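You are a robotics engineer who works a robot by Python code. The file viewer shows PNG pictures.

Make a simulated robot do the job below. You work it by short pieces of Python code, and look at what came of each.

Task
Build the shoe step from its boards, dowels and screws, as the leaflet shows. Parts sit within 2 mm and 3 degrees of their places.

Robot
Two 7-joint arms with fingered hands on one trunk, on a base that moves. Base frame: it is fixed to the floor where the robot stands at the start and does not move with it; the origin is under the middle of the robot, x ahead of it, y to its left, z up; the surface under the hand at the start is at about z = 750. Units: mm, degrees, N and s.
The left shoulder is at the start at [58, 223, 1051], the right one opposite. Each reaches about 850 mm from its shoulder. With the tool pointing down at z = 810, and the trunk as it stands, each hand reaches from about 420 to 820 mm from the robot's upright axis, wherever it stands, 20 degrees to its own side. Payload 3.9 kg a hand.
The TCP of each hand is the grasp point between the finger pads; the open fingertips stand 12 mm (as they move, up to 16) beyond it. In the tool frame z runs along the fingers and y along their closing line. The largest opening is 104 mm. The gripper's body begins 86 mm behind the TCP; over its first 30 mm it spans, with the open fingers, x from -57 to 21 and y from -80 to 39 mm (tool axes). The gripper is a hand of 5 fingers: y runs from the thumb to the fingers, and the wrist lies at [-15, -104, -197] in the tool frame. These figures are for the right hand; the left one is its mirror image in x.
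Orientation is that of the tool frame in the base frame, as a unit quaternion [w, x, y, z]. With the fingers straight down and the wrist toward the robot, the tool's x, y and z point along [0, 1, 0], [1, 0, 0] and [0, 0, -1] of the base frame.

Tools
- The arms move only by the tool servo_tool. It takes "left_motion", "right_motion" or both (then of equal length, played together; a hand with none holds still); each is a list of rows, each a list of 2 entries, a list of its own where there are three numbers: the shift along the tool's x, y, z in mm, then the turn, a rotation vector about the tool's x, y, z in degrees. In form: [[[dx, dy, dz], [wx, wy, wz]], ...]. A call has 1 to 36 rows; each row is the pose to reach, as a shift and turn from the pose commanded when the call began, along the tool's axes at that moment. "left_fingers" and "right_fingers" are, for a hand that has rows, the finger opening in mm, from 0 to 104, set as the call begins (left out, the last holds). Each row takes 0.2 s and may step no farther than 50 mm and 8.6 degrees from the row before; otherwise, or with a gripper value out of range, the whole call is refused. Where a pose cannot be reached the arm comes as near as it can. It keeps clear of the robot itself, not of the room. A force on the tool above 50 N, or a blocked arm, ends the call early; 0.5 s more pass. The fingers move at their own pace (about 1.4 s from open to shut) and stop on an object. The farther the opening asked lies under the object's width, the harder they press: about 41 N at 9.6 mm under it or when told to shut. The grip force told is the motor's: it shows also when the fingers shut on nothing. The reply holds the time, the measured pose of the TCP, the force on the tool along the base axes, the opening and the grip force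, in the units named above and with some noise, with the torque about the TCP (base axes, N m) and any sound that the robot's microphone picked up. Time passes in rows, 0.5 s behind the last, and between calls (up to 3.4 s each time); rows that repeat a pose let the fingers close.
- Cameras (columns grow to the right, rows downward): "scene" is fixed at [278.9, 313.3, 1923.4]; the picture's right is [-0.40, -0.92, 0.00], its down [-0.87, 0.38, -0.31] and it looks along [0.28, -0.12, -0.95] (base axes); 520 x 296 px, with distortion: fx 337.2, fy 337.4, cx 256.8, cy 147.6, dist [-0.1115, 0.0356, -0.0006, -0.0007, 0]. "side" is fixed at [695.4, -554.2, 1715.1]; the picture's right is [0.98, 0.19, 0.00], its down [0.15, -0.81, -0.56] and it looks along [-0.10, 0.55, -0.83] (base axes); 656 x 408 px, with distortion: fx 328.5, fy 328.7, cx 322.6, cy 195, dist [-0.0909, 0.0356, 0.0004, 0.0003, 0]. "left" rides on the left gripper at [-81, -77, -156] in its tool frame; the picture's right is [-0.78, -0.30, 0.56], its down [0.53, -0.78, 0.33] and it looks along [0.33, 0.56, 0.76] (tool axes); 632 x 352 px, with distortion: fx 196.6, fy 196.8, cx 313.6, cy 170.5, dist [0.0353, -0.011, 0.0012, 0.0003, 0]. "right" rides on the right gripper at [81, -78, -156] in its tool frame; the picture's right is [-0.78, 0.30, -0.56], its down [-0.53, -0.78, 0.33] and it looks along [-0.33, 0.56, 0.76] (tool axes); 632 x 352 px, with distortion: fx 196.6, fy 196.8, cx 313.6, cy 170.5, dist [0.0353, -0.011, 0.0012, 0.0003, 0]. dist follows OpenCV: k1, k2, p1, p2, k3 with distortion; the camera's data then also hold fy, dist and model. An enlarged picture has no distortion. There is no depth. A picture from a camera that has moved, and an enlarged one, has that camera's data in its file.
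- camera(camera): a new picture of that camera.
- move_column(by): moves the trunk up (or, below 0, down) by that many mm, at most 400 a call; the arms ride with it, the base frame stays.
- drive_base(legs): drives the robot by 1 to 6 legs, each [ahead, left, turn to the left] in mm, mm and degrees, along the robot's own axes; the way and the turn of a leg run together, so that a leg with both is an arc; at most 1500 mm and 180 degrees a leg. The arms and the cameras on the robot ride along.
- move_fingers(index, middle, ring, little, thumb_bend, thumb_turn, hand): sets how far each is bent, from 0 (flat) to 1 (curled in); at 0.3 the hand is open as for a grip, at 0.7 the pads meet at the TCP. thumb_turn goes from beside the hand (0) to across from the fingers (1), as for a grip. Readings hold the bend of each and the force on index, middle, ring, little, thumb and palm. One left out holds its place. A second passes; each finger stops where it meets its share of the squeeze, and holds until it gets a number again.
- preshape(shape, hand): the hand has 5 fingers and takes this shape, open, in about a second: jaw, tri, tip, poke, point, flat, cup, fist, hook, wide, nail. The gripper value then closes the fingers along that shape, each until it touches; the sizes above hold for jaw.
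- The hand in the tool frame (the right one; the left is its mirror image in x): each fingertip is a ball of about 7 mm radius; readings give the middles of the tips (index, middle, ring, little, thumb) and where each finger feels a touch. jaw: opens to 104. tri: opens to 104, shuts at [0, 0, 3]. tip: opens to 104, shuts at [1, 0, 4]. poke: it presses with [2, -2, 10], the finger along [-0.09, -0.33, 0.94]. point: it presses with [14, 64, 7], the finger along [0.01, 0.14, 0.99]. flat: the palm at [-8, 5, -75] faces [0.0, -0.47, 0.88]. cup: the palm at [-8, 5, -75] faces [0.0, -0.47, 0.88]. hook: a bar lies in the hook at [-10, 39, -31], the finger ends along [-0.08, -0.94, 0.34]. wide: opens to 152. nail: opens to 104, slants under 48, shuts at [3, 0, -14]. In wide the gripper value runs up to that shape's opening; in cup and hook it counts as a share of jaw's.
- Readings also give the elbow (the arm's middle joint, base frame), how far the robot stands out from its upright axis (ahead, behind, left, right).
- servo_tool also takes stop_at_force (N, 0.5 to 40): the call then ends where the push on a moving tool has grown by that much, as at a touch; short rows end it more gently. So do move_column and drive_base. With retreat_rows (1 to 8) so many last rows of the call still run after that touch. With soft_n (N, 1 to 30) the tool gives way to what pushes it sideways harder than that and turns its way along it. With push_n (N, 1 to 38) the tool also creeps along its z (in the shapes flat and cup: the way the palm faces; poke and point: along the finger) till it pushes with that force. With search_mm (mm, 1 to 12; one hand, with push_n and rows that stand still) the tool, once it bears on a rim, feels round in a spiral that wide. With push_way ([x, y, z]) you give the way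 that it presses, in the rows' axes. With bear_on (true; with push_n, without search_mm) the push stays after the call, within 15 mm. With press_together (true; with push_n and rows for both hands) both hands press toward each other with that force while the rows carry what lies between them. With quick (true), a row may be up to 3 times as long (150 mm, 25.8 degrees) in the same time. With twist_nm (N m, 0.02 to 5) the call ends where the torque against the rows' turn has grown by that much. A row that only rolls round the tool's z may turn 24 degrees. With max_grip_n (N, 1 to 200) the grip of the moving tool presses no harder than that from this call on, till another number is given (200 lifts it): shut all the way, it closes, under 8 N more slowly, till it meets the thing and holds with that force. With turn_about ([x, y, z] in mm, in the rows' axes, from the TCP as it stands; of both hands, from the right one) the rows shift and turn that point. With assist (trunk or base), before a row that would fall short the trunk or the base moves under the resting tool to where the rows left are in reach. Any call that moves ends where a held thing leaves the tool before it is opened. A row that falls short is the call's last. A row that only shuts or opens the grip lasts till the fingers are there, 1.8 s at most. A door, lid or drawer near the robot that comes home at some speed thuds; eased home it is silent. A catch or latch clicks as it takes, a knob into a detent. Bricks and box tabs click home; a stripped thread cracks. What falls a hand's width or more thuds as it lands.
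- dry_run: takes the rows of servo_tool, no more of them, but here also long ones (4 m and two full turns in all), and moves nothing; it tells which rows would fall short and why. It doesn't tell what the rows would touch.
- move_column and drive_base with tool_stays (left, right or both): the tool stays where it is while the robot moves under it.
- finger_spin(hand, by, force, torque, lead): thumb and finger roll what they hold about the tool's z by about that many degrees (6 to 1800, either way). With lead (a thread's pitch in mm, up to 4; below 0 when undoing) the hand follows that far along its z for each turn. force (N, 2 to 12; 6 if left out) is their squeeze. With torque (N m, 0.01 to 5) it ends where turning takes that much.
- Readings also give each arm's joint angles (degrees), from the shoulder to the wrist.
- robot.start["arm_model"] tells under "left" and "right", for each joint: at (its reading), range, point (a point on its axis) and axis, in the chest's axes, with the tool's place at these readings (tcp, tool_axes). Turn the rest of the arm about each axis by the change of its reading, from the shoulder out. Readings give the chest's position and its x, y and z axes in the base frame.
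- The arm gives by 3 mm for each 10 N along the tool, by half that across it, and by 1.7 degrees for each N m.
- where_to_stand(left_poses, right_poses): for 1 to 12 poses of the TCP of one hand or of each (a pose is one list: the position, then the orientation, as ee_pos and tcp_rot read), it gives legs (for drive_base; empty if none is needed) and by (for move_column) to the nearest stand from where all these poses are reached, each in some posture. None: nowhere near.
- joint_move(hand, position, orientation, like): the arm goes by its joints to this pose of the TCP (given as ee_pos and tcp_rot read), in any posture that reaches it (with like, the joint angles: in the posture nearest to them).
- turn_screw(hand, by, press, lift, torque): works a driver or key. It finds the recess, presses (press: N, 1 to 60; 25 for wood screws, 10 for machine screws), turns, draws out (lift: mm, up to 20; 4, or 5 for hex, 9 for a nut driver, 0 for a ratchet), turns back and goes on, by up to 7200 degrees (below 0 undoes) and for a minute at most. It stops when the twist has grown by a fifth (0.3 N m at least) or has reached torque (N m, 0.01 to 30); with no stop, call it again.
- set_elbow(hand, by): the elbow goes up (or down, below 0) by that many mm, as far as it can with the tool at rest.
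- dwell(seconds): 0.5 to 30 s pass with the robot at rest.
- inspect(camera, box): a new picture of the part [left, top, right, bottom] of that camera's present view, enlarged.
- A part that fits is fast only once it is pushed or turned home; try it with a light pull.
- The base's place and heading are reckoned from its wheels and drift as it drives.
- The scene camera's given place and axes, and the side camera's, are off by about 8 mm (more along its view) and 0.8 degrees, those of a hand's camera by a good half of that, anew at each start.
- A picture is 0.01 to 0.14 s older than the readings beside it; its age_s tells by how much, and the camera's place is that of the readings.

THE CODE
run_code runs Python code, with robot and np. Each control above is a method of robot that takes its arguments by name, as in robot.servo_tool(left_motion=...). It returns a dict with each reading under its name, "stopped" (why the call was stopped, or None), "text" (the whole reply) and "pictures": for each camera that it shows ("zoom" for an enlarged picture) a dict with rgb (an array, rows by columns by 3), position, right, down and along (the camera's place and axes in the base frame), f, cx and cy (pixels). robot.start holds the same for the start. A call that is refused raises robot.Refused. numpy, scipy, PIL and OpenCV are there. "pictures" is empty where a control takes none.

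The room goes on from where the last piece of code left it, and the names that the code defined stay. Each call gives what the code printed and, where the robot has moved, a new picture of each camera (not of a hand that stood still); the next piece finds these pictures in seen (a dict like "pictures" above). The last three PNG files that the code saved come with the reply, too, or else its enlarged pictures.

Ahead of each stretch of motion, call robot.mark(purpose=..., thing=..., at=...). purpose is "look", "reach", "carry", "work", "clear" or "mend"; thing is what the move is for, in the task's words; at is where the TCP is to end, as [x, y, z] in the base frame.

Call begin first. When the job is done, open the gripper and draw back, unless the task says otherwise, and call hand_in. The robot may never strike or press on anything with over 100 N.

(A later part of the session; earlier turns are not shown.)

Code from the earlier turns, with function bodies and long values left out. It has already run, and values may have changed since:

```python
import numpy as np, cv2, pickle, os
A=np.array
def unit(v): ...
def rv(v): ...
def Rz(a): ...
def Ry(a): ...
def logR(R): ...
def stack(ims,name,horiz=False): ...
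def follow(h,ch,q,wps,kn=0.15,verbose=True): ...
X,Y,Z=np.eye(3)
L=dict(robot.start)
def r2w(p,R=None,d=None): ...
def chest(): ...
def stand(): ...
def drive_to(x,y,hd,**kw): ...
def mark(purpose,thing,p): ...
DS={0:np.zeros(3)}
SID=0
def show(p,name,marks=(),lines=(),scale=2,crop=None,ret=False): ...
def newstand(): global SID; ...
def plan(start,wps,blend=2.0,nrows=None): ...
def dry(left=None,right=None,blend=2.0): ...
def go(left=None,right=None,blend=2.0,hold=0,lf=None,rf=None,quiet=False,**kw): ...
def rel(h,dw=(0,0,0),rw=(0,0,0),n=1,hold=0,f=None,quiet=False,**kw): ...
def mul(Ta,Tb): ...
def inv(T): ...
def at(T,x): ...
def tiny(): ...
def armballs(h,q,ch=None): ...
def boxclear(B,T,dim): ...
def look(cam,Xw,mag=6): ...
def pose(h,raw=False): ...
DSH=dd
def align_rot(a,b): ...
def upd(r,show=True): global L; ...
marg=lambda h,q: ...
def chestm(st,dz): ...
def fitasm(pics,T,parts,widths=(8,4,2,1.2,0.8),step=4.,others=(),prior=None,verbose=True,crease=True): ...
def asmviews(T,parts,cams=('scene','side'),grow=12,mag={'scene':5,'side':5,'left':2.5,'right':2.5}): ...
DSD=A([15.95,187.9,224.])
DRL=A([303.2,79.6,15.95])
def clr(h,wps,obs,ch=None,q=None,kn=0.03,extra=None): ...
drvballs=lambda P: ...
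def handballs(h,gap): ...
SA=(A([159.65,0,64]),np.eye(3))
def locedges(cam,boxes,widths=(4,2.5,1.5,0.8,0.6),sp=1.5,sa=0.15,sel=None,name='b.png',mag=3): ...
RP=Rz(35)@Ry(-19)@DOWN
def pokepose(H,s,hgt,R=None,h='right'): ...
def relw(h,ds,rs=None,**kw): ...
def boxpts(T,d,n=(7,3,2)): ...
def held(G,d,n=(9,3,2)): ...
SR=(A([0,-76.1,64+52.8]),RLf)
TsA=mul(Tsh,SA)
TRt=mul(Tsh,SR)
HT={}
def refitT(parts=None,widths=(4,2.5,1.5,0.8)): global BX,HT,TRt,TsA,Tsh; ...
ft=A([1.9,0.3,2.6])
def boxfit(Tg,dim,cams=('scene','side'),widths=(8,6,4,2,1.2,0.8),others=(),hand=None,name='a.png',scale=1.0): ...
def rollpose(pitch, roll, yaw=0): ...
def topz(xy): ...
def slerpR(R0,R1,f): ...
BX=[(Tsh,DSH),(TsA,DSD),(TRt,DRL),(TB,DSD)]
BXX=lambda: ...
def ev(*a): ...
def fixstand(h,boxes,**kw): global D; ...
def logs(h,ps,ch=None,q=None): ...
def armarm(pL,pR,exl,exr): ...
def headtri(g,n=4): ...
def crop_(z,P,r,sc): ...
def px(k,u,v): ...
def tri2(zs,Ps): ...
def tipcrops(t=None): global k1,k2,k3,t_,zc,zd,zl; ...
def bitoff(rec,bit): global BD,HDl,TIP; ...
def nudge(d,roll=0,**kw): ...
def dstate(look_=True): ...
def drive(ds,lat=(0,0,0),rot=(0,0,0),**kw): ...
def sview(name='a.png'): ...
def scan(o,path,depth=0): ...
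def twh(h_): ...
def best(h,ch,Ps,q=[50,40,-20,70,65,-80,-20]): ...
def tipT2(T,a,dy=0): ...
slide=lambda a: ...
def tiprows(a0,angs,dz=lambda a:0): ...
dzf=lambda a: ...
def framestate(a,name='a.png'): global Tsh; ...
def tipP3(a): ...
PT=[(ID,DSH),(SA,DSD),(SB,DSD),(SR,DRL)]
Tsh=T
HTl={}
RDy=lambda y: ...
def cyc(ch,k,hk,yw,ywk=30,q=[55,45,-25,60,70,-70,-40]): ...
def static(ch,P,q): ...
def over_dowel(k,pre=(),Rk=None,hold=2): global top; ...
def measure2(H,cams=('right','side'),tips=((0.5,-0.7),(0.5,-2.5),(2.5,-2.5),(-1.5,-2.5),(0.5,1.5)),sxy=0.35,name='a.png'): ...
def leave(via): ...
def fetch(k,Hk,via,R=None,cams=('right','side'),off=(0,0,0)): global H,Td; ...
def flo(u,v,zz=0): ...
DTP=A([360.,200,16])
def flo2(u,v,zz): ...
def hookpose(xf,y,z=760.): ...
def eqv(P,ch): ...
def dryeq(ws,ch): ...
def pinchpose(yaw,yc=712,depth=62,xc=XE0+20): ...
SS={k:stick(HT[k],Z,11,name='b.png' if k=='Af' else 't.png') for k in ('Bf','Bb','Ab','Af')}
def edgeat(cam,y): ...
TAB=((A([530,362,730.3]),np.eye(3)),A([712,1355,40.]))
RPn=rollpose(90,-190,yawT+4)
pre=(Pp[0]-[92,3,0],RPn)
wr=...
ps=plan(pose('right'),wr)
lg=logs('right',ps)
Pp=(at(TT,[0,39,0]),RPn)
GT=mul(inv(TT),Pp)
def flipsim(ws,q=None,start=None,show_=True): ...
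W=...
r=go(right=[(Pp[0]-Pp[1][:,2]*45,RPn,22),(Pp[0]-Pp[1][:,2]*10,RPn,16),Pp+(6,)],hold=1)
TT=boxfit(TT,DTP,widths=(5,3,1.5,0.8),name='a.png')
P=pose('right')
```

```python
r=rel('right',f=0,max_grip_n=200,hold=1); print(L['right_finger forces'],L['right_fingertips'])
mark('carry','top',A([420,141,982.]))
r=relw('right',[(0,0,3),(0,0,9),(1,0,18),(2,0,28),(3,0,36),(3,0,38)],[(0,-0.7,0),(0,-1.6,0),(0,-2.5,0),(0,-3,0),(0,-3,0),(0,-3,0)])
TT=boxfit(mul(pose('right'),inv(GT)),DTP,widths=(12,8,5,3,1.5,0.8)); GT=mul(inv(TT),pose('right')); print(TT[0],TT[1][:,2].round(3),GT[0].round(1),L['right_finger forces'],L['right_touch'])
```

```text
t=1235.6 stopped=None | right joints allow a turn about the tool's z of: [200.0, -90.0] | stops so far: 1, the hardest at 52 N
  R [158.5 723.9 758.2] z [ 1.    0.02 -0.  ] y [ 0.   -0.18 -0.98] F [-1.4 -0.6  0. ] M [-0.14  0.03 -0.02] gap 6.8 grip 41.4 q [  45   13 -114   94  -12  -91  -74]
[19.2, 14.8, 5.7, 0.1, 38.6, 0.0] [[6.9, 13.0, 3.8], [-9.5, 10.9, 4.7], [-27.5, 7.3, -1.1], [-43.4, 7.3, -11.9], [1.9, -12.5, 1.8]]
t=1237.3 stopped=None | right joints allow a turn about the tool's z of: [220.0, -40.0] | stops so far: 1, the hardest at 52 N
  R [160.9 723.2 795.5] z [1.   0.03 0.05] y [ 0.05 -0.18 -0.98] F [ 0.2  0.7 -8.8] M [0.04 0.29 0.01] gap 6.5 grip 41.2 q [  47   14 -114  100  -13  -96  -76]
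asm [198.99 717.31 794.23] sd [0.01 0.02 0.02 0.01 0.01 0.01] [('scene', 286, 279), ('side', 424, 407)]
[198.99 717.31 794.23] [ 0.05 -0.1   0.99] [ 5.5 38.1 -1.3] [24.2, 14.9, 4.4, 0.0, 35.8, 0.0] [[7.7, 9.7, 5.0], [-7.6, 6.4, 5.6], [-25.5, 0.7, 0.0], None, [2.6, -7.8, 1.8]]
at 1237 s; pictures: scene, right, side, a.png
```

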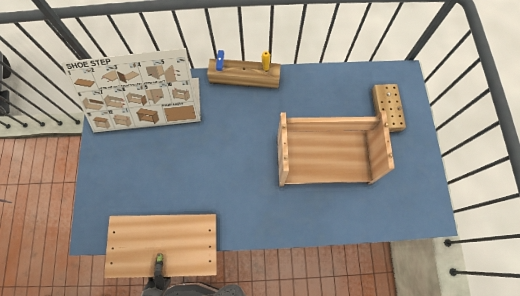

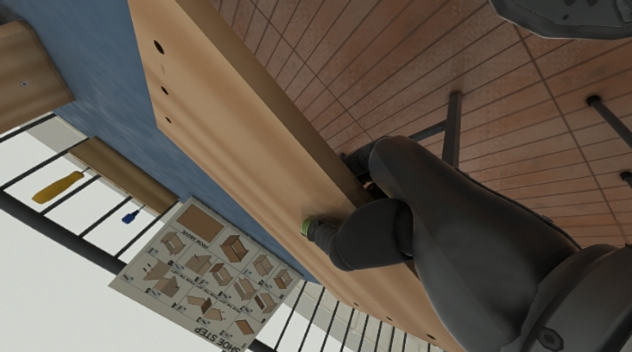

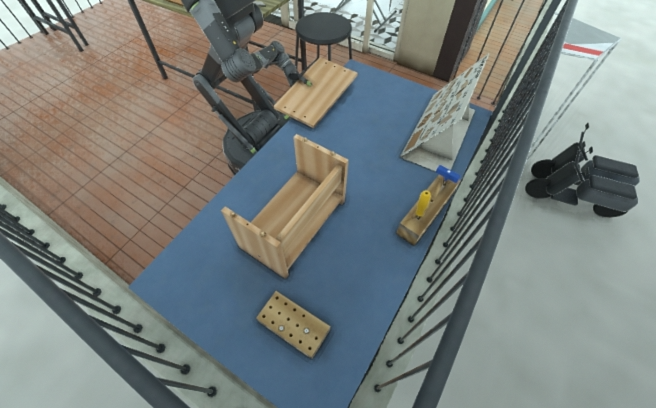

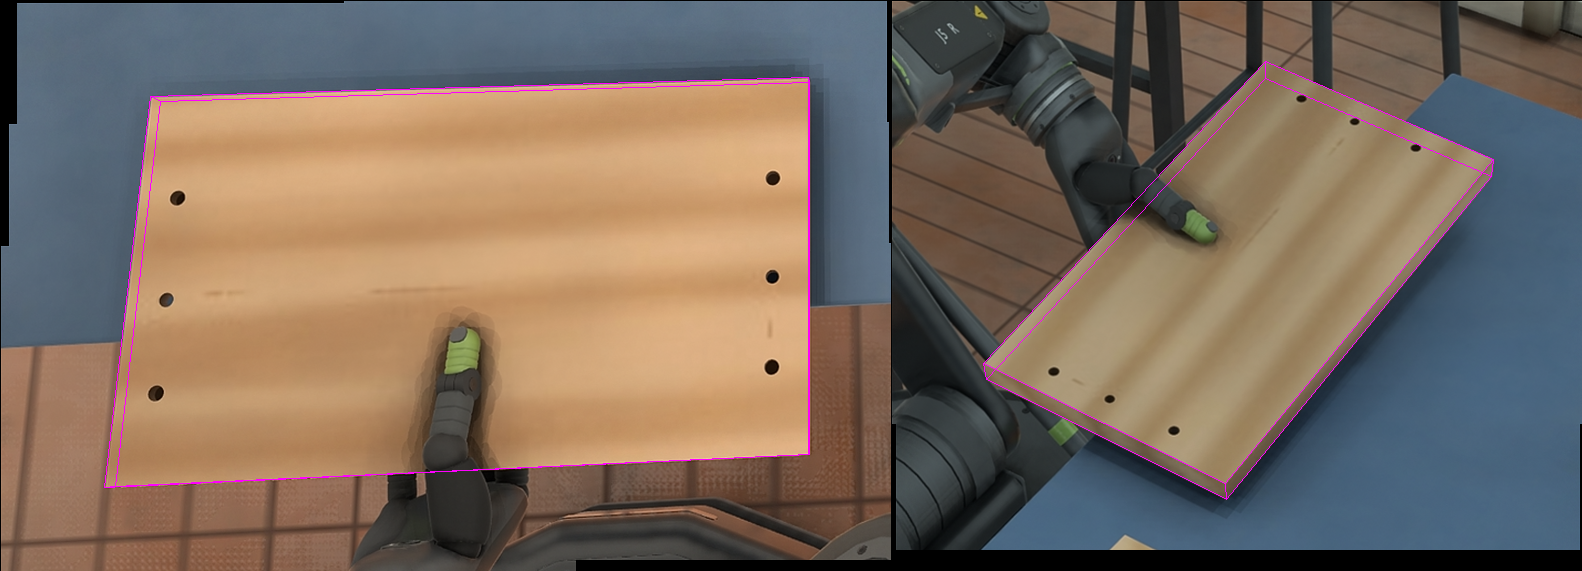

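```python
Pc=pose('right')
W=[(Pc[0]+[8,-10,45],rollpose(90,-190,1.6),18),(A([230,625,965.]),rollpose(55,-168,0)),(A([275,545,1050.]),rollpose(24,-105,0)),(A([290,550,1105.]),rollpose(55,-45,0)),(A([285,585,1085.]),rollpose(95,-13,0))]
flipsim(W,start=Pc); r=dry(right=W)
```

```text
err 0.0 marg 16 rows 36 {'tab': 44, 'frame': 152, 'chest': 200, 'arm': 61, 'left': 283} twist in pinch 0.13
[[34, 18, -97, 101, -24, -91, -90], [39, 28, -76, 122, 6, -96, -103], [56, 39, -55, 116, 62, -93, -98], [62, 47, -50, 104, 85, -85, -82], [57, 56, -43, 104, 93, -66, -65], [37, 63, -33, 122, 57, -34, -22], [6, 33, -11, 125, 8, -16, -2], [0, 5, -6, 109, 0, 24, -10]] [ -0.   5.  -6. 109.  -0.  24. -10.]
rows 36 every row is in reach
right fingertips at the last pose, as now bent (base frame): [[484.0, 438.0, 1097.0], [478.0, 423.0, 1098.0], [467.0, 407.0, 1095.0], [451.0, 397.0, 1101.0], [481.0, 430.0, 1072.0]]
at 1237 s; pictures: scene, side
```

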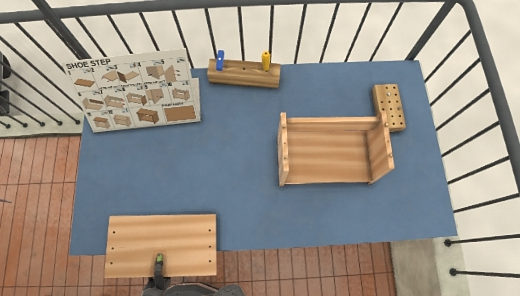

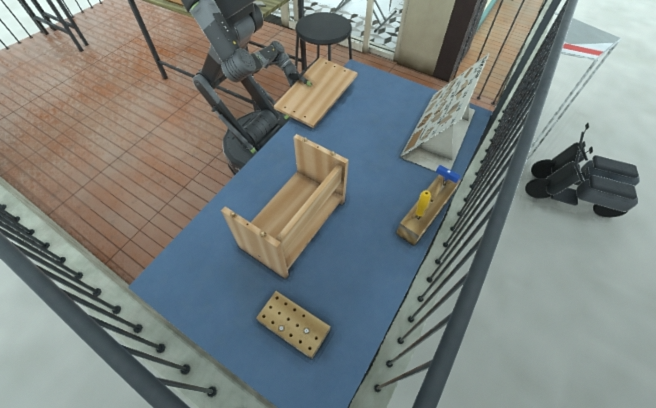

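```python
r=go(right=W); print(r.get('heard'),L['right_finger forces'])
TT=boxfit(mul(pose('right'),inv(GT)),DTP,widths=(25,16,10,6,3,1.5,0.8)); GT=mul(inv(TT),pose('right')); print(TT[0],TT[1].round(3),GT[0].round(1))
```

```text
t=1245.1 stopped=None | right joints allow a turn about the tool's z of: [10.0, -250.0] | stops so far: 1, the hardest at 52 N
  R [ 283.9  584.2 1085.6] z [ 1.   -0.    0.09] y [-0.09  0.23  0.97] F [ 0.5 -0.  -7.5] M [0.01 0.31 0.02] gap 4.7 grip 41.3 q [ -1   2  -4 109 -10  24  -2]
None [18.4, 9.0, 7.3, 3.3, 45.7, 0.0]
asm [ 322.95  588.13 1079.52] sd [0.01 0.02 0.02 0.01 0.01 0.01] [('scene', 396, 348), ('side', 409, 394)]
[ 322.95  588.13 1079.52] [[ 0.23 -0.97 -0.05]
 [-0.96 -0.21 -0.19]
 [ 0.17  0.09 -0.98]] [-4.  39.3 -3.4]
at 1245 s; pictures: scene, right, side, a.png
```

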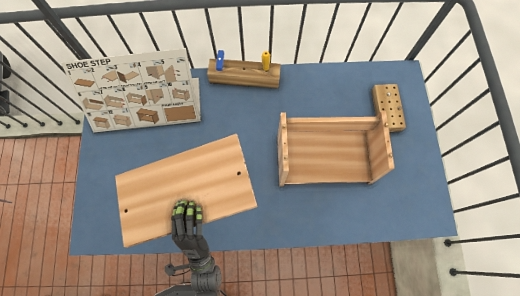

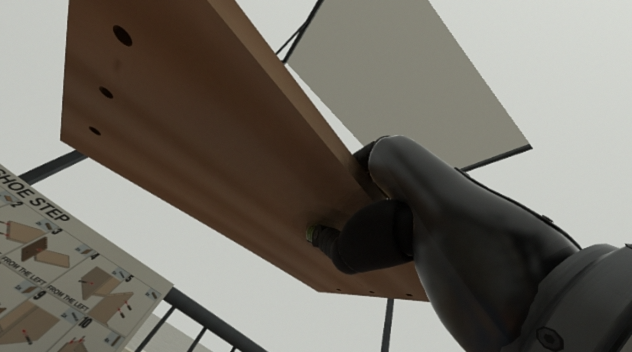

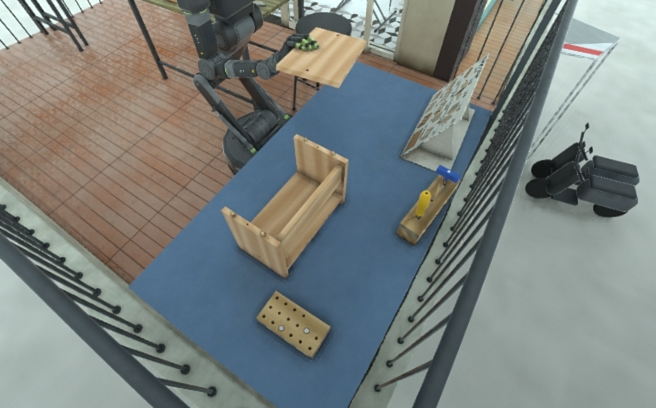

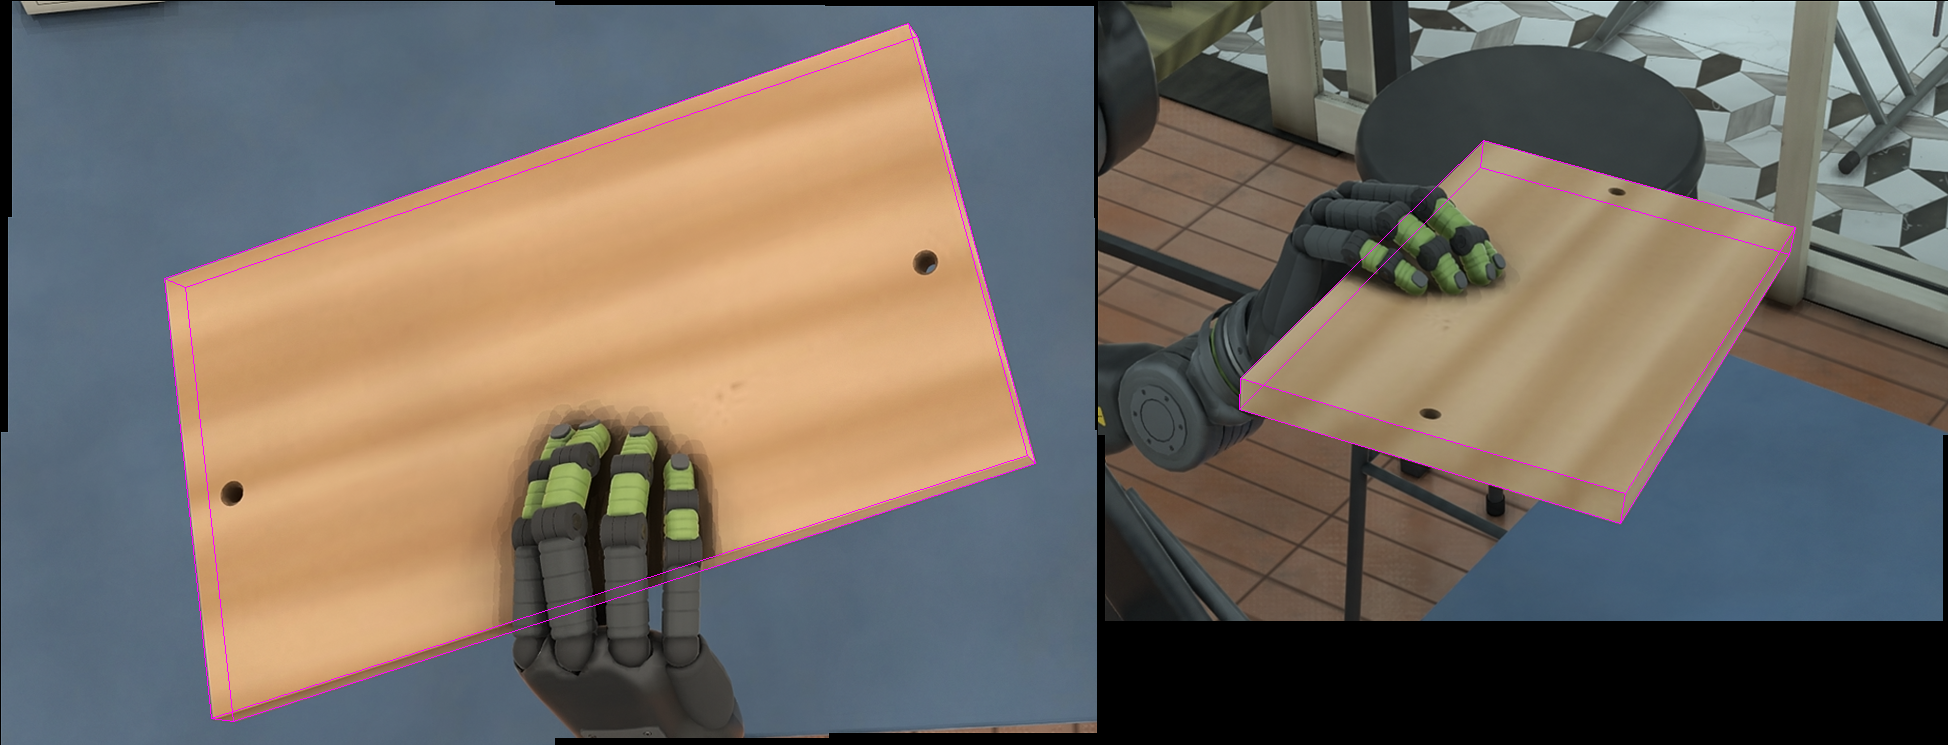

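```python
ST=(A([0,0.0,175.9+8.0]),Ry(180)); TTt=mul(Tsh,ST); Pt=mul(TTt,GT); print(Pt[0],Pt[1].round(2),logR(TTt[1]@TT[1].T))
hbT={'Ab':'T4','Af':'T6','Bb':'T1','Bf':'T3'}; HTP={'T1':A([160.,-44.95,8]),'T2':A([160,8.1,8.]),'T3':A([160,55.05,8.]),'T4':A([-160,-44.95,8.]),'T5':A([-160,8.1,8.]),'T6':A([-160,55.05,8.])}
print({k:(at(TTt,HTP[v])-HT[k]).round(2).tolist() for k,v in hbT.items()})
q0=A(L['right_joint angles'],float)
for st in ((-100,330,0),(-100,380,0),(-70,380,0),(-100,420,0)):
    ch=chestm(st,149); sh=A([st[0]-stand()[0],st[1]-stand()[1],0]); P=(pose('right')[0]+sh,pose('right')[1])
    pk=lambda k,h_:pokepose(HT[k]+[0,0,16],0,h_)
    print(st,ev('right',ch,q0,[P,(Pt[0]+[0,0,25],Pt[1]),Pt]),[static(ch,pk(k,0),[70,50,-50,90,80,-70,0]) for k in ('Bf','Bb','Af','Ab')])
```

```text
[437.09 144.48 985.44] [[ 0.28 -0.12  0.95]
 [ 0.96  0.07 -0.28]
 [-0.03  0.99  0.13]] [ 10.52  -4.01 -14.77]
{'Ab': [-0.01, 0.1, 0.03], 'Af': [-0.04, 0.07, 0.02], 'Bb': [-0.09, -0.32, -0.02], 'Bf': [-0.08, -0.2, 0.04]}
(-100, 330, 0) (0.0, 9, [5, -12, 2, 83, 0, 49, -21]) [(0, 48, 152), (0, 62, 190), (0, 37, 263), (0, 48, 309)]
(-100, 380, 0) (0.0, 15, [5, -8, 5, 84, 2, 47, -16]) [(0, 55, 195), (0, 58, 228), (0, 35, 278), (0, 54, 328)]
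(-70, 380, 0) (0.0, 14, [-1, -8, 5, 90, 1, 47, -16]) [(0, 49, 199), (0, 60, 218), (0, 28, 267), (0, 52, 309)]
(-100, 420, 0) (0.0, 19, [5, -3, 8, 84, 3, 46, -13]) [(0, 51, 231), (0, 49, 228), (0, 34, 294), (0, 59, 346)]
at 1245 s; pictures: none, as the robot has not moved
```

```python
r=drive_to(-95,420,0); newstand(); refitT()
sh=pose('right')[0]-at(TT,GT[0]); TT=boxfit(mul(pose('right'),inv(GT)),DTP,others=BX,widths=(20,12,6,3,1.5,0.8)); 
off=at(TT,GT[0])-pose('right')[0]; print('pose vs board',off.round(1)); DS[SID][:2]+=off[:2]; D=DS[SID].copy()
BXT=lambda:BX+[(TT,DTP)]
fixstand('right',BXT()); GT=mul(inv(TT),pose('right')); print(GT[0].round(1),TT[1].round(3),L['right_finger forces'])
```

```text
t=1247.8 stopped=None | stops so far: 1, the hardest at 52 N
  L [ 499.9  797.  1170.7] z [ 0.95  0.31 -0.03] y [ 0.31 -0.94 -0.12] F [ 0.5 -0.5 -2.9] M [ 0.04 -0.14 -0.03] gap 0.3 grip 77.0 q [ 68  78 -68 107  31 -12 -39]
  R [ 412.5  246.8 1084.3] z [1.   0.   0.09] y [-0.09  0.23  0.97] F [ 0.  -0.1 -8.2] M [-0.04  0.27  0.03] gap 4.8 grip 41.1 q [ -1   2  -4 109 -10  24  -2]
stand [-94.   423.07   0.08]
asm [476.22 139.2  798.12] sd [0.01 0.01 0.02 0.01 0.01 0.  ] [('scene', 486, 359), ('side', 864, 628)]
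  T moved [ 0.06 -0.07  0.04] [ 0.    0.01 -0.  ]
asm [ 454.32  250.43 1079.91] sd [0.01 0.01 0.01 0.01 0.01 0.  ] [('scene', 344, 341), ('side', 417, 404)]
pose vs board [2.8 0.3 2. ]
asm [276.83 316.18 984.19] sd [0.03 0.09 0.06 0.01 0.01 0.02] [('right', 40, 40), ('right', 41, 41), ('right', 0, 0), ('right', 56, 56), ('right', 53, 47), ('right', 0, 0), ('right', 144, 97), ('right', 117, 115), ('right', 6, 6)]
  dv [ 3.1   1.93  1.49  0.15 -0.2   0.23]
  offset [ 0.29 -2.89  1.16]
asm [277.4  310.41 984.19] sd [0.03 0.09 0.06 0.01 0.01 0.02] [('right', 40, 40), ('right', 42, 42), ('right', 0, 0), ('right', 56, 56), ('right', 55, 48), ('right', 0, 0), ('right', 140, 96), ('right', 117, 116), ('right', 6, 6)]
  dv [ 1.25 -0.17  0.72  0.15 -0.2   0.23]
  left over [0.04 0.   1.14]
[-1.2 39.5 -2.4] [[ 0.2  -0.98 -0.07]
 [-0.98 -0.19 -0.09]
 [ 0.07  0.08 -0.99]] [18.6, 8.6, 5.5, 2.2, 42.7, 0.0]
at 1248 s; pictures: scene, right, left, side
```

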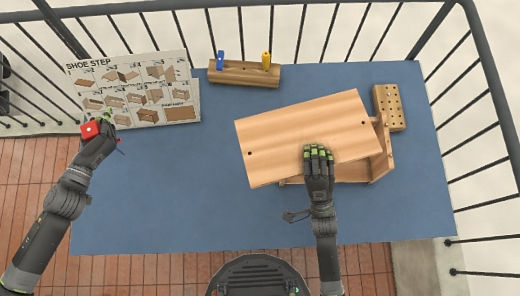

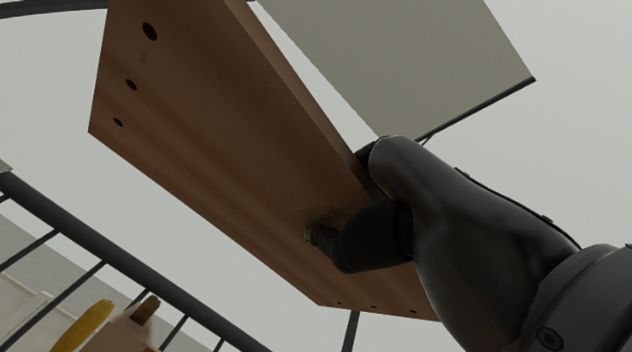

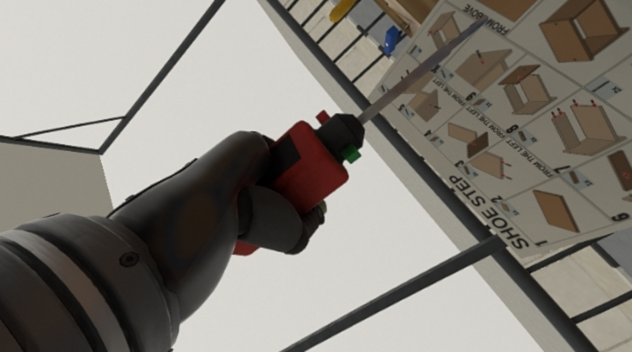

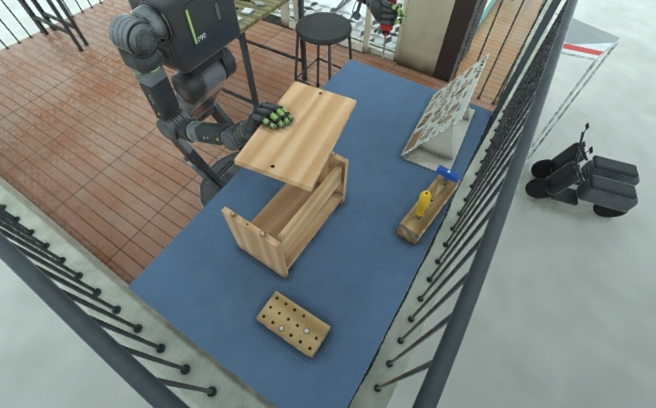

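```python
def refitF(widths=(3,2,1.2,0.8)):
    global Tsh,TsA,TRt,BX,HT
    T0_=Tsh; pics=asmviews(Tsh,PT,('scene','side')); Tsh=fitasm(pics,Tsh,PT,widths=widths,others=[(TT[0],TT[1],DTP)]); TsA=mul(Tsh,SA); TRt=mul(Tsh,SR); BX=[(Tsh,DSH),(TsA,DSD),(TRt,DRL)]+BXX(); HT={k_:at(Tsh,v) for k_,v in HTl.items()}
    print('  frame moved',(Tsh[0]-T0_[0]).round(2),logR(Tsh[1]@T0_[1].T).round(2))
def measT(name=None,widths=(8,5,3,1.5,0.8),guess=None,frame_=True):
    global TT,TTt,GT
    TT=boxfit(guess or mul(pose('right'),inv(GT)),DTP,others=BX,name=name,widths=widths)
    if frame_: refitF()
    TTt=mul(Tsh,ST); GT=mul(inv(TT),pose('right')); e={k:at(TT,HTP[v])-at(TTt,HTP[v]) for k,v in hbT.items()}
    print('  top',(TT[0]-TTt[0]).round(2),logR(TT[1]@TTt[1].T).round(2),{k:v.round(1).tolist() for k,v in e.items()},'grip',GT[0].round(1)); return e
TTt=mul(Tsh,ST); Pt=mul((TTt[0]+[0,0,32],TTt[1]),GT); mark('carry','top',mul(TTt,GT)[0])
ws=[(Pt[0]+[-3,18,22],Pt[1],22,3.5),Pt+(9,2)]
clr('right',ws,{'A':BX[1],'B':BX[3],'sh':BX[0]},extra=held(GT,DTP,(9,5,2)))
r=go(right=ws,hold=2); e=measT('a.png')
```

```text
err 0.0 marg 21 {'A': 34, 'B': 34, 'sh': 89} rail 475 end [  3   1   7  89   0  44 -11]
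t=1250.8 stopped=None | right joints allow a turn about the tool's z of: [20.0, -260.0] | stops so far: 1, the hardest at 52 N
  R [ 437.6  142.3 1015.4] z [ 0.96 -0.23  0.15] y [-0.11  0.17  0.98] F [ 0.2  0.1 -7.5] M [0.05 0.29 0.  ] gap 4.9 grip 41.1 q [  3   0   7  89   1  44 -12]
asm [ 476.28  139.44 1013.94] sd [0.01 0.01 0.01 0.01 0.01 0.  ] [('scene', 395, 370), ('side', 408, 401)]
asm [476.28 139.22 798.08] sd [0.01 0.01 0.05 0.01 0.01 0.  ] [('scene', 398, 331), ('side', 618, 496)]
  frame moved [ 0.06  0.03 -0.04] [-0.17 -0.14 -0.  ]
  top [ 0.35 -0.16 31.96] [ 2.61  0.52 -0.2 ] {'Ab': [0.9, -0.1, 38.7], 'Af': [0.9, 0.2, 39.8], 'Bb': [-0.3, 0.2, 24.2], 'Bf': [-0.3, 0.6, 25.3]} grip [-1.4 38.8 -1.1]
at 1251 s; pictures: scene, right, side
```

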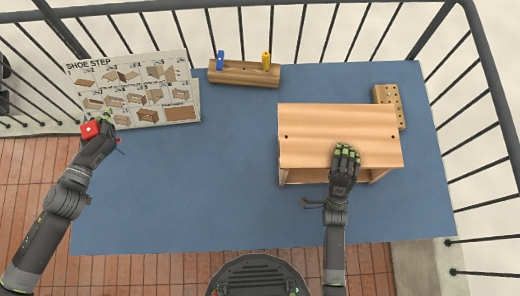

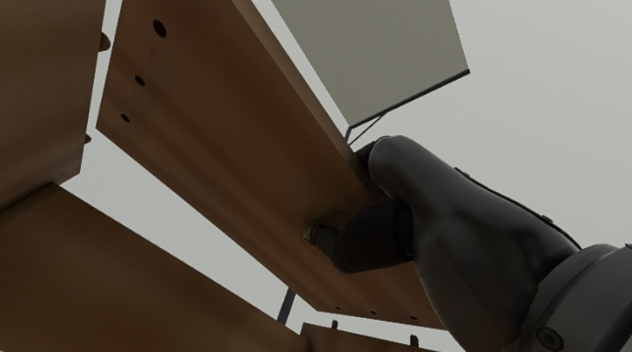

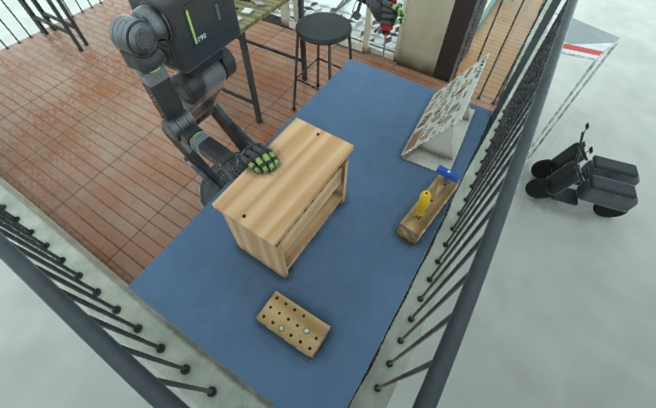

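```python
def levelF():
    global Tsh,TsA,TRt,BX,HT
    R=align_rot(Tsh[1][:,2],Z)@Tsh[1]; Tsh=(Tsh[0],R); TsA=mul(Tsh,SA); TRt=mul(Tsh,SR); BX=[(Tsh,DSH),(TsA,DSD),(TRt,DRL)]+BXX(); HT={k_:at(Tsh,v) for k_,v in HTl.items()}
levelF(); Tsh=(A([476.2,139.22,798.1]),Tsh[1]); levelF(); TTt=mul(Tsh,ST)
w=logR(TTt[1]@TT[1].T); Tn=(TTt[0]+[0,0,17],rv(w*0.9)@TT[1]); Pt=mul(Tn,GT)
r=go(right=[Pt+(4,0.7)],blend=1.5,hold=2); e=measT(frame_=False,widths=(6,3,1.5,0.8))
locedges('right',BXT(),name=None)
ims=[show(look('right',HT[k]+[0,0,12],6),None,marks=[HT[k]+[0,0,SS[k]],at(TT,HTP[hbT[k]])],scale=1.0) for k in ('Af','Ab','Bb','Bf')]
stack([stack(ims[:2],'t.png',True),stack(ims[2:],'t.png',True)],'a.png'); tiny()
```

```text
t=1252.5 stopped=None | right joints allow a turn about the tool's z of: [30.0, -270.0] | stops so far: 1, the hardest at 52 N
  R [ 436.1  141.2 1000.8] z [ 0.96 -0.23  0.17] y [-0.12  0.21  0.97] F [ 0.   0.  -8.6] M [0.05 0.31 0.  ] gap 4.9 grip 41.3 q [  3   2   6  85   0  48 -12]
asm [475.81 139.24 999.61] sd [0.01 0.01 0.02 0.01 0.01 0.  ] [('scene', 346, 312), ('side', 407, 377)]
  top [-0.39  0.02 17.61] [ 0.25 -0.11  0.4 ] {'Ab': [-1.5, 0.4, 18.4], 'Af': [-1.5, -0.3, 18.2], 'Bb': [0.8, 0.3, 17.0], 'Bf': [0.7, -0.4, 16.8]} grip [-0.9 39.7 -1.2]
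asm [325.79 239.99 892.93] sd [0.03 0.1  0.05 0.01 0.01 0.02] [('right', 23, 19), ('right', 42, 42), ('right', 0, 0), ('right', 97, 97), ('right', 53, 48), ('right', 0, 0), ('right', 35, 35), ('right', 235, 219), ('right', 35, 23)]
  dv [ 0.96 -0.27  0.97  0.04 -0.16  0.19]
at 1253 s; pictures: scene, right, side, a.png
```

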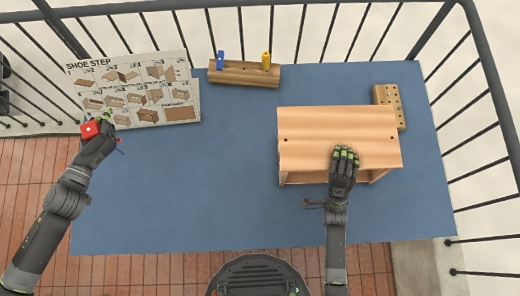

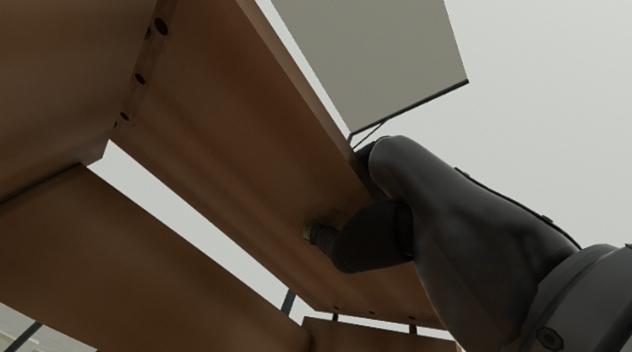

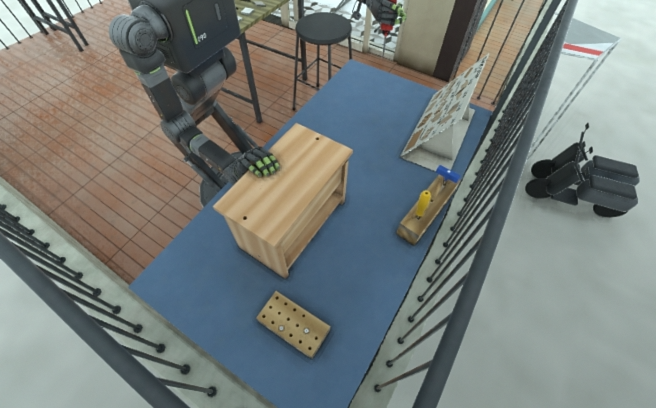

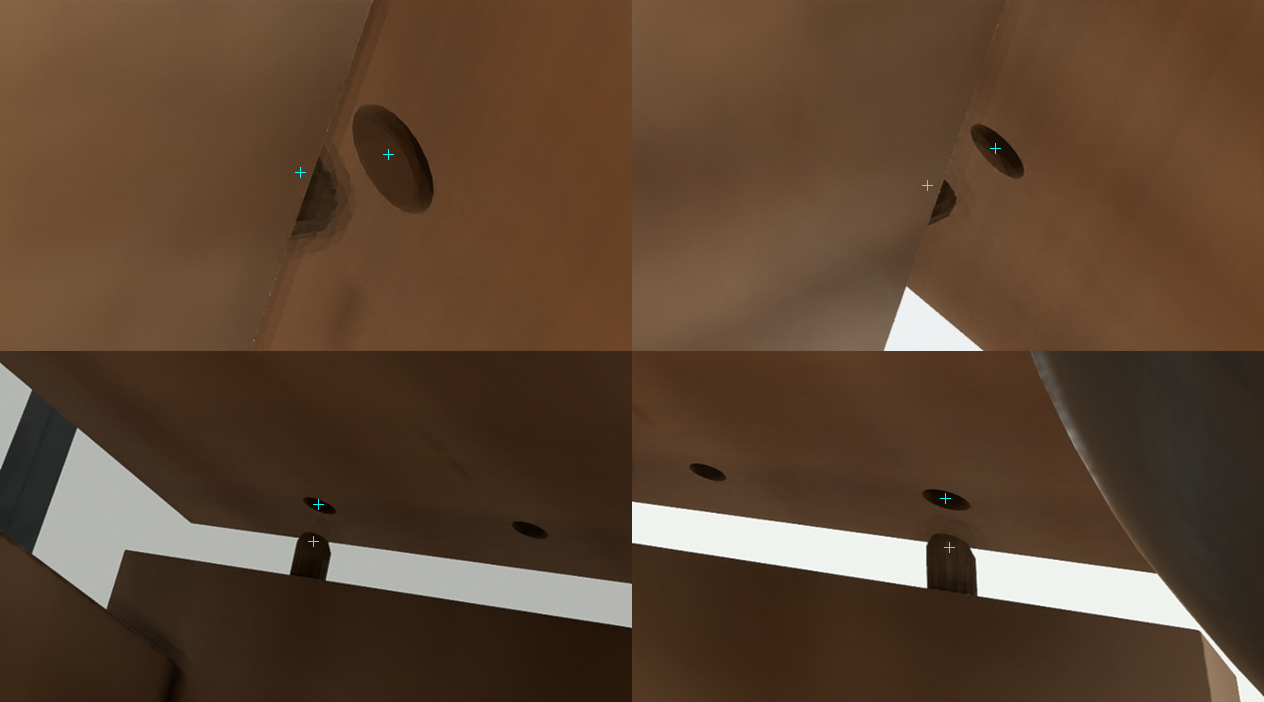

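```python
r=relw('right',[(0.4,0.2,-2.2),(0.4,0.2,-4.2),(0.4,0.2,-4.2)],[(-0.15,0.05,-0.36)]*3); e=measT(frame_=False,widths=(4,2.5,1.5,0.8)); tiny()
```

```text
t=1253.4 stopped=None | right joints allow a turn about the tool's z of: [30.0, -270.0] | stops so far: 1, the hardest at 52 N
  R [436.7 143.2 996.6] z [ 0.96 -0.23  0.17] y [-0.12  0.21  0.97] F [ 0.2  0.3 -7.2] M [0.03 0.34 0.01] gap 4.9 grip 41.2 q [  3   2   6  84   0  49 -12]
asm [476.14 140.4  995.15] sd [0.01 0.02 0.02 0.01 0.01 0.  ] [('scene', 348, 317), ('side', 408, 360)]
  top [-0.06  1.18 13.15] [ 0.27 -0.06  0.32] {'Ab': [-0.9, 1.5, 13.9], 'Af': [-0.9, 0.9, 13.9], 'Bb': [0.8, 1.4, 12.4], 'Bf': [0.8, 0.9, 12.3]} grip [-1.6 39.5 -1.5]
at 1253 s; pictures: scene, right, side
```

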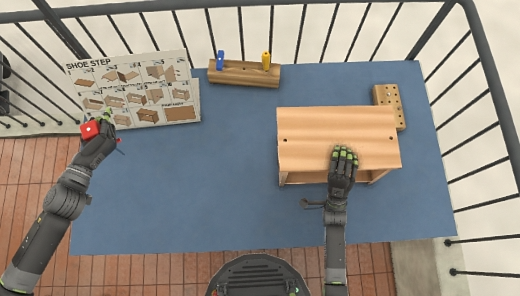

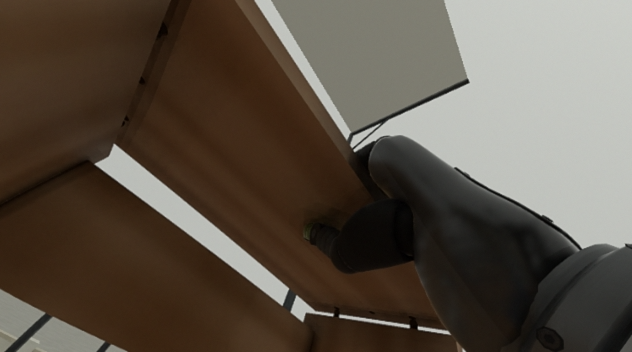

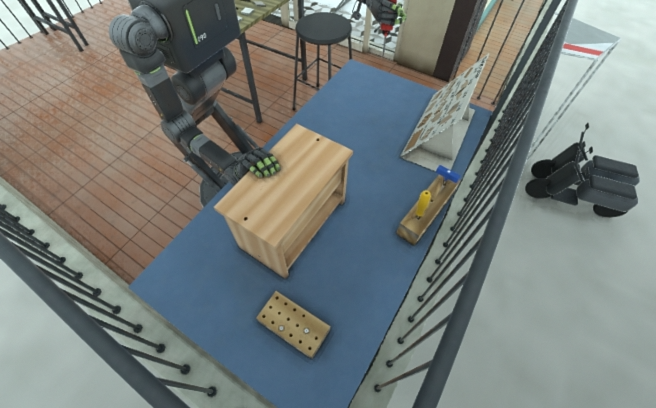

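```python
mark('work','top',mul(TTt,GT)[0])
r=relw('right',[(0,-0.9,-0.5),(0,-0.9,-1.8),(0,-0.9,-3.5),(0,-0.9,-5.5),(0,-0.9,-8),(0,-0.9,-11),(0,-0.9,-14),(0,-0.9,-17)],[(-0.1,0,-0.2)]*8,stop_at_force=15)
e=measT(frame_=False,widths=(4,2.5,1.5,0.8)); print(L['right_finger forces']); tiny()
```

```text
t=1255.7 stopped=stopped in row 8 (right hand): the force on the tool changed by as much as was asked; the commanded pose now lies on the row's line, as far along as the tool got | right joints allow a turn about the tool's z of: [30.0, -270.0] | stops so far: 1, the hardest at 52 N | stopped in row 8 (right hand): the force on the tool changed by as much as was asked; the commanded pose now lies on the row's line, as far along as the tool got
  R [436.3 141.3 988.2] z [ 0.96 -0.23  0.18] y [-0.12  0.22  0.97] F [-1.1  0.3 -3. ] M [-0.13  0.24  0.02] gap 4.7 grip 41.4 q [  4   2   6  82  -1  51 -13]
asm [476.12 139.23 988.79] sd [0.01 0.02 0.02 0.01 0.01 0.  ] [('scene', 348, 309), ('side', 398, 352)]
  top [-0.08  0.01  6.79] [ 0.07 -0.58 -0.01] {'Ab': [0.0, 0.0, 7.5], 'Af': [0.0, 0.0, 6.5], 'Bb': [-0.0, 0.0, 7.0], 'Bf': [-0.0, 0.0, 6.0]} grip [-0.7 39.8  0.2]
[19.3, 9.5, 5.9, 2.6, 39.9, 0.0]
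at 1256 s; pictures: scene, right, side
```

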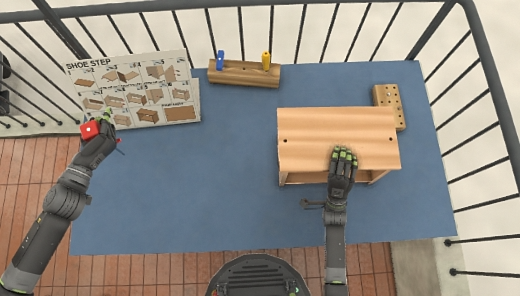

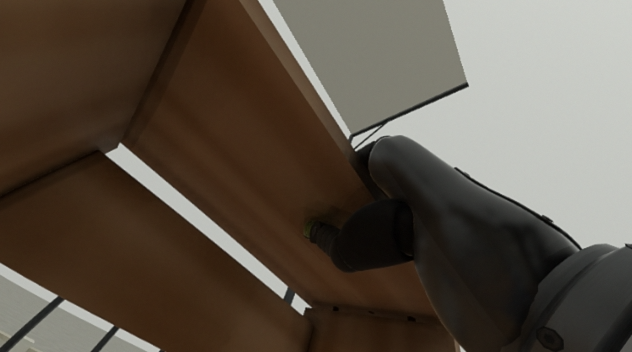

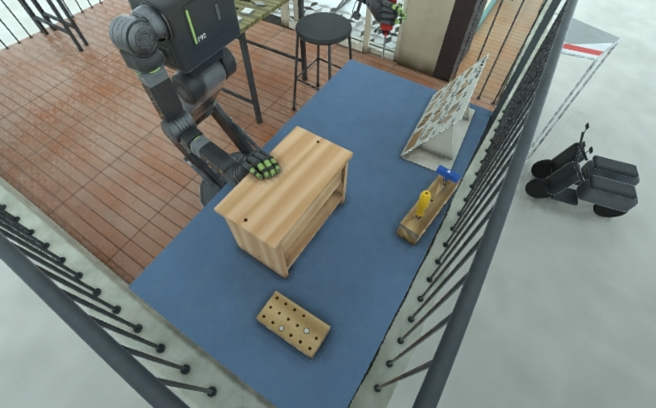

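```python
def toppt(x,y=5.): return at(TT,[x,y,-8.])
QA=toppt(-143); QB=toppt(143); print(QA,QB)
pr,Rr=pose('right',True); zb=unit(Rr[:,2]*[1,1,0]); OT=dict(top=(TT,DTP),A=BX[1],B=BX[3])
PA=pokepose(QA,0,22)
for ex in (0,-15,-30,15):
    wr=[(pr+[0,0,-0.5],Rr,0.6),(pr-zb*92+[0,0,2],Rr,28),(A([345,170,1070.]),Rz(ex)@slerpR(Rr,RP,0.35)),(A([420,240,1065.]),Rz(ex/2)@slerpR(Rr,RP,0.85)),PA+(20,)]
    ps=plan(pose('right'),wr); lg=logs('right',ps); print(ex,[q[4:].round().astype(int).tolist() for q in lg[4::2]],lg[-1].round(),round(min(marg('right',q) for q in lg)))
print([round(boxclear(handballs('right',56)(P)+armballs('right',q)[1:],TT,DTP)) for q,P in zip(lg,ps)])
```

```text
[476.06 282.31 996.95] [466.03  -3.52 996.52]
0 [[5, 49, -18], [7, 28, -16], [11, 0, -11], [17, -25, -6], [25, -45, -1], [37, -60, 2], [44, -67, 1], [47, -69, -1], [49, -70, -3]] [ 42.  28. -23. 101.  49. -70.  -3.] 8
-15 [[5, 48, -18], [6, 25, -22], [6, -7, -25], [6, -35, -21], [12, -57, -15], [21, -74, -10], [30, -80, -9], [37, -81, -12], [40, -80, -13]] [ 38.  15.  -9. 101.  40. -80. -13.] 5
-30 [[5, 49, -18], [6, 28, -27], [16, 4, -51], [127, 42, -152], [152, 63, -151], [161, 73, -112], [161, 48, -60], [161, 24, -52], [161, 7, -46]] [ 120.   38. -144.   99.  161.    5.  -45.] 3
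15 [[5, 48, -17], [7, 31, -11], [12, 13, -1], [20, -2, 9], [29, -20, 15], [46, -36, 13], [56, -49, 8], [55, -55, 8], [56, -57, 8]] [ 51.  40. -42. 101.  56. -57.   8.] 14
[-37, -28, -5, 16, 17, 19, 20, 23, 30, 40, 43, 40, 37, 37, 39, 38, 33, 25, 17, 12, 9]
at 1256 s; pictures: none, as the robot has not moved
```

```python
PA=pokepose(QA,0,34); ex=10
wr=[(pr+[0,0,-0.5],Rr,0.6),(pr-zb*92+[0,0,2],Rr,28),(A([348,170,1072.]),Rz(ex)@slerpR(Rr,RP,0.35)),(A([425,240,1070.]),Rz(ex/2)@slerpR(Rr,RP,0.85)),PA+(20,)]
r=dry(right=wr)
if 'every row' in r['text']:
    mark('reach','top',QA+[0,0,8]); r=go(right=wr,rf=56)
    r=upd(robot.preshape(shape='poke',hand='right'),False)
    e=measT(frame_=False,guess=TT,widths=(4,2.5,1.5,0.8)); locedges('right',BXT(),name=None); print((at(pose('right'),ft)-QA).round(1)); tiny()
```

```text
rows 21 every row is in reach
right fingertips at the last pose, as now bent (base frame): [[556.0, 89.0, 1041.0], [558.0, 71.0, 1040.0], [558.0, 55.0, 1043.0], [557.0, 39.0, 1055.0], [534.0, 78.0, 1035.0]]
t=1261.9 stopped=None | right joints allow a turn about the tool's z of: [90.0, -170.0] | stops so far: 1, the hardest at 52 N
  R [ 477.1  278.7 1040.8] z [ 0.26  0.2  -0.94] y [0.77 0.54 0.33] F [-0.4  0.   0.2] M [-0.02 -0.02  0.  ] gap 55.9 grip 0.0 q [ 44  30 -26 101  51 -69   0]
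asm [476.17 139.21 988.72] sd [0.01 0.01 0.02 0.01 0.01 0.  ] [('scene', 317, 284), ('side', 395, 344)]
  top [-0.03 -0.01  6.72] [ 0.04 -0.44 -0.  ] {'Ab': [0.0, -0.0, 7.2], 'Af': [0.0, -0.0, 6.5], 'Bb': [0.0, -0.0, 6.9], 'Bf': [0.0, -0.0, 6.1]} grip [-139.4    4.   -53.2]
asm [ 336.6   279.8  1158.31] sd [0.05 0.09 0.06 0.02 0.01 0.02] [('right', 0, 0), ('right', 0, 0), ('right', 0, 0), ('right', 1, 1), ('right', 68, 58), ('right', 0, 0), ('right', 203, 167), ('right', 23, 22), ('right', 15, 15)]
  dv [-0.45 -0.4  -0.19  0.13 -0.15 -0.04]
[-0.  -0.2 42.7]
at 1264 s; pictures: scene, right, side
```

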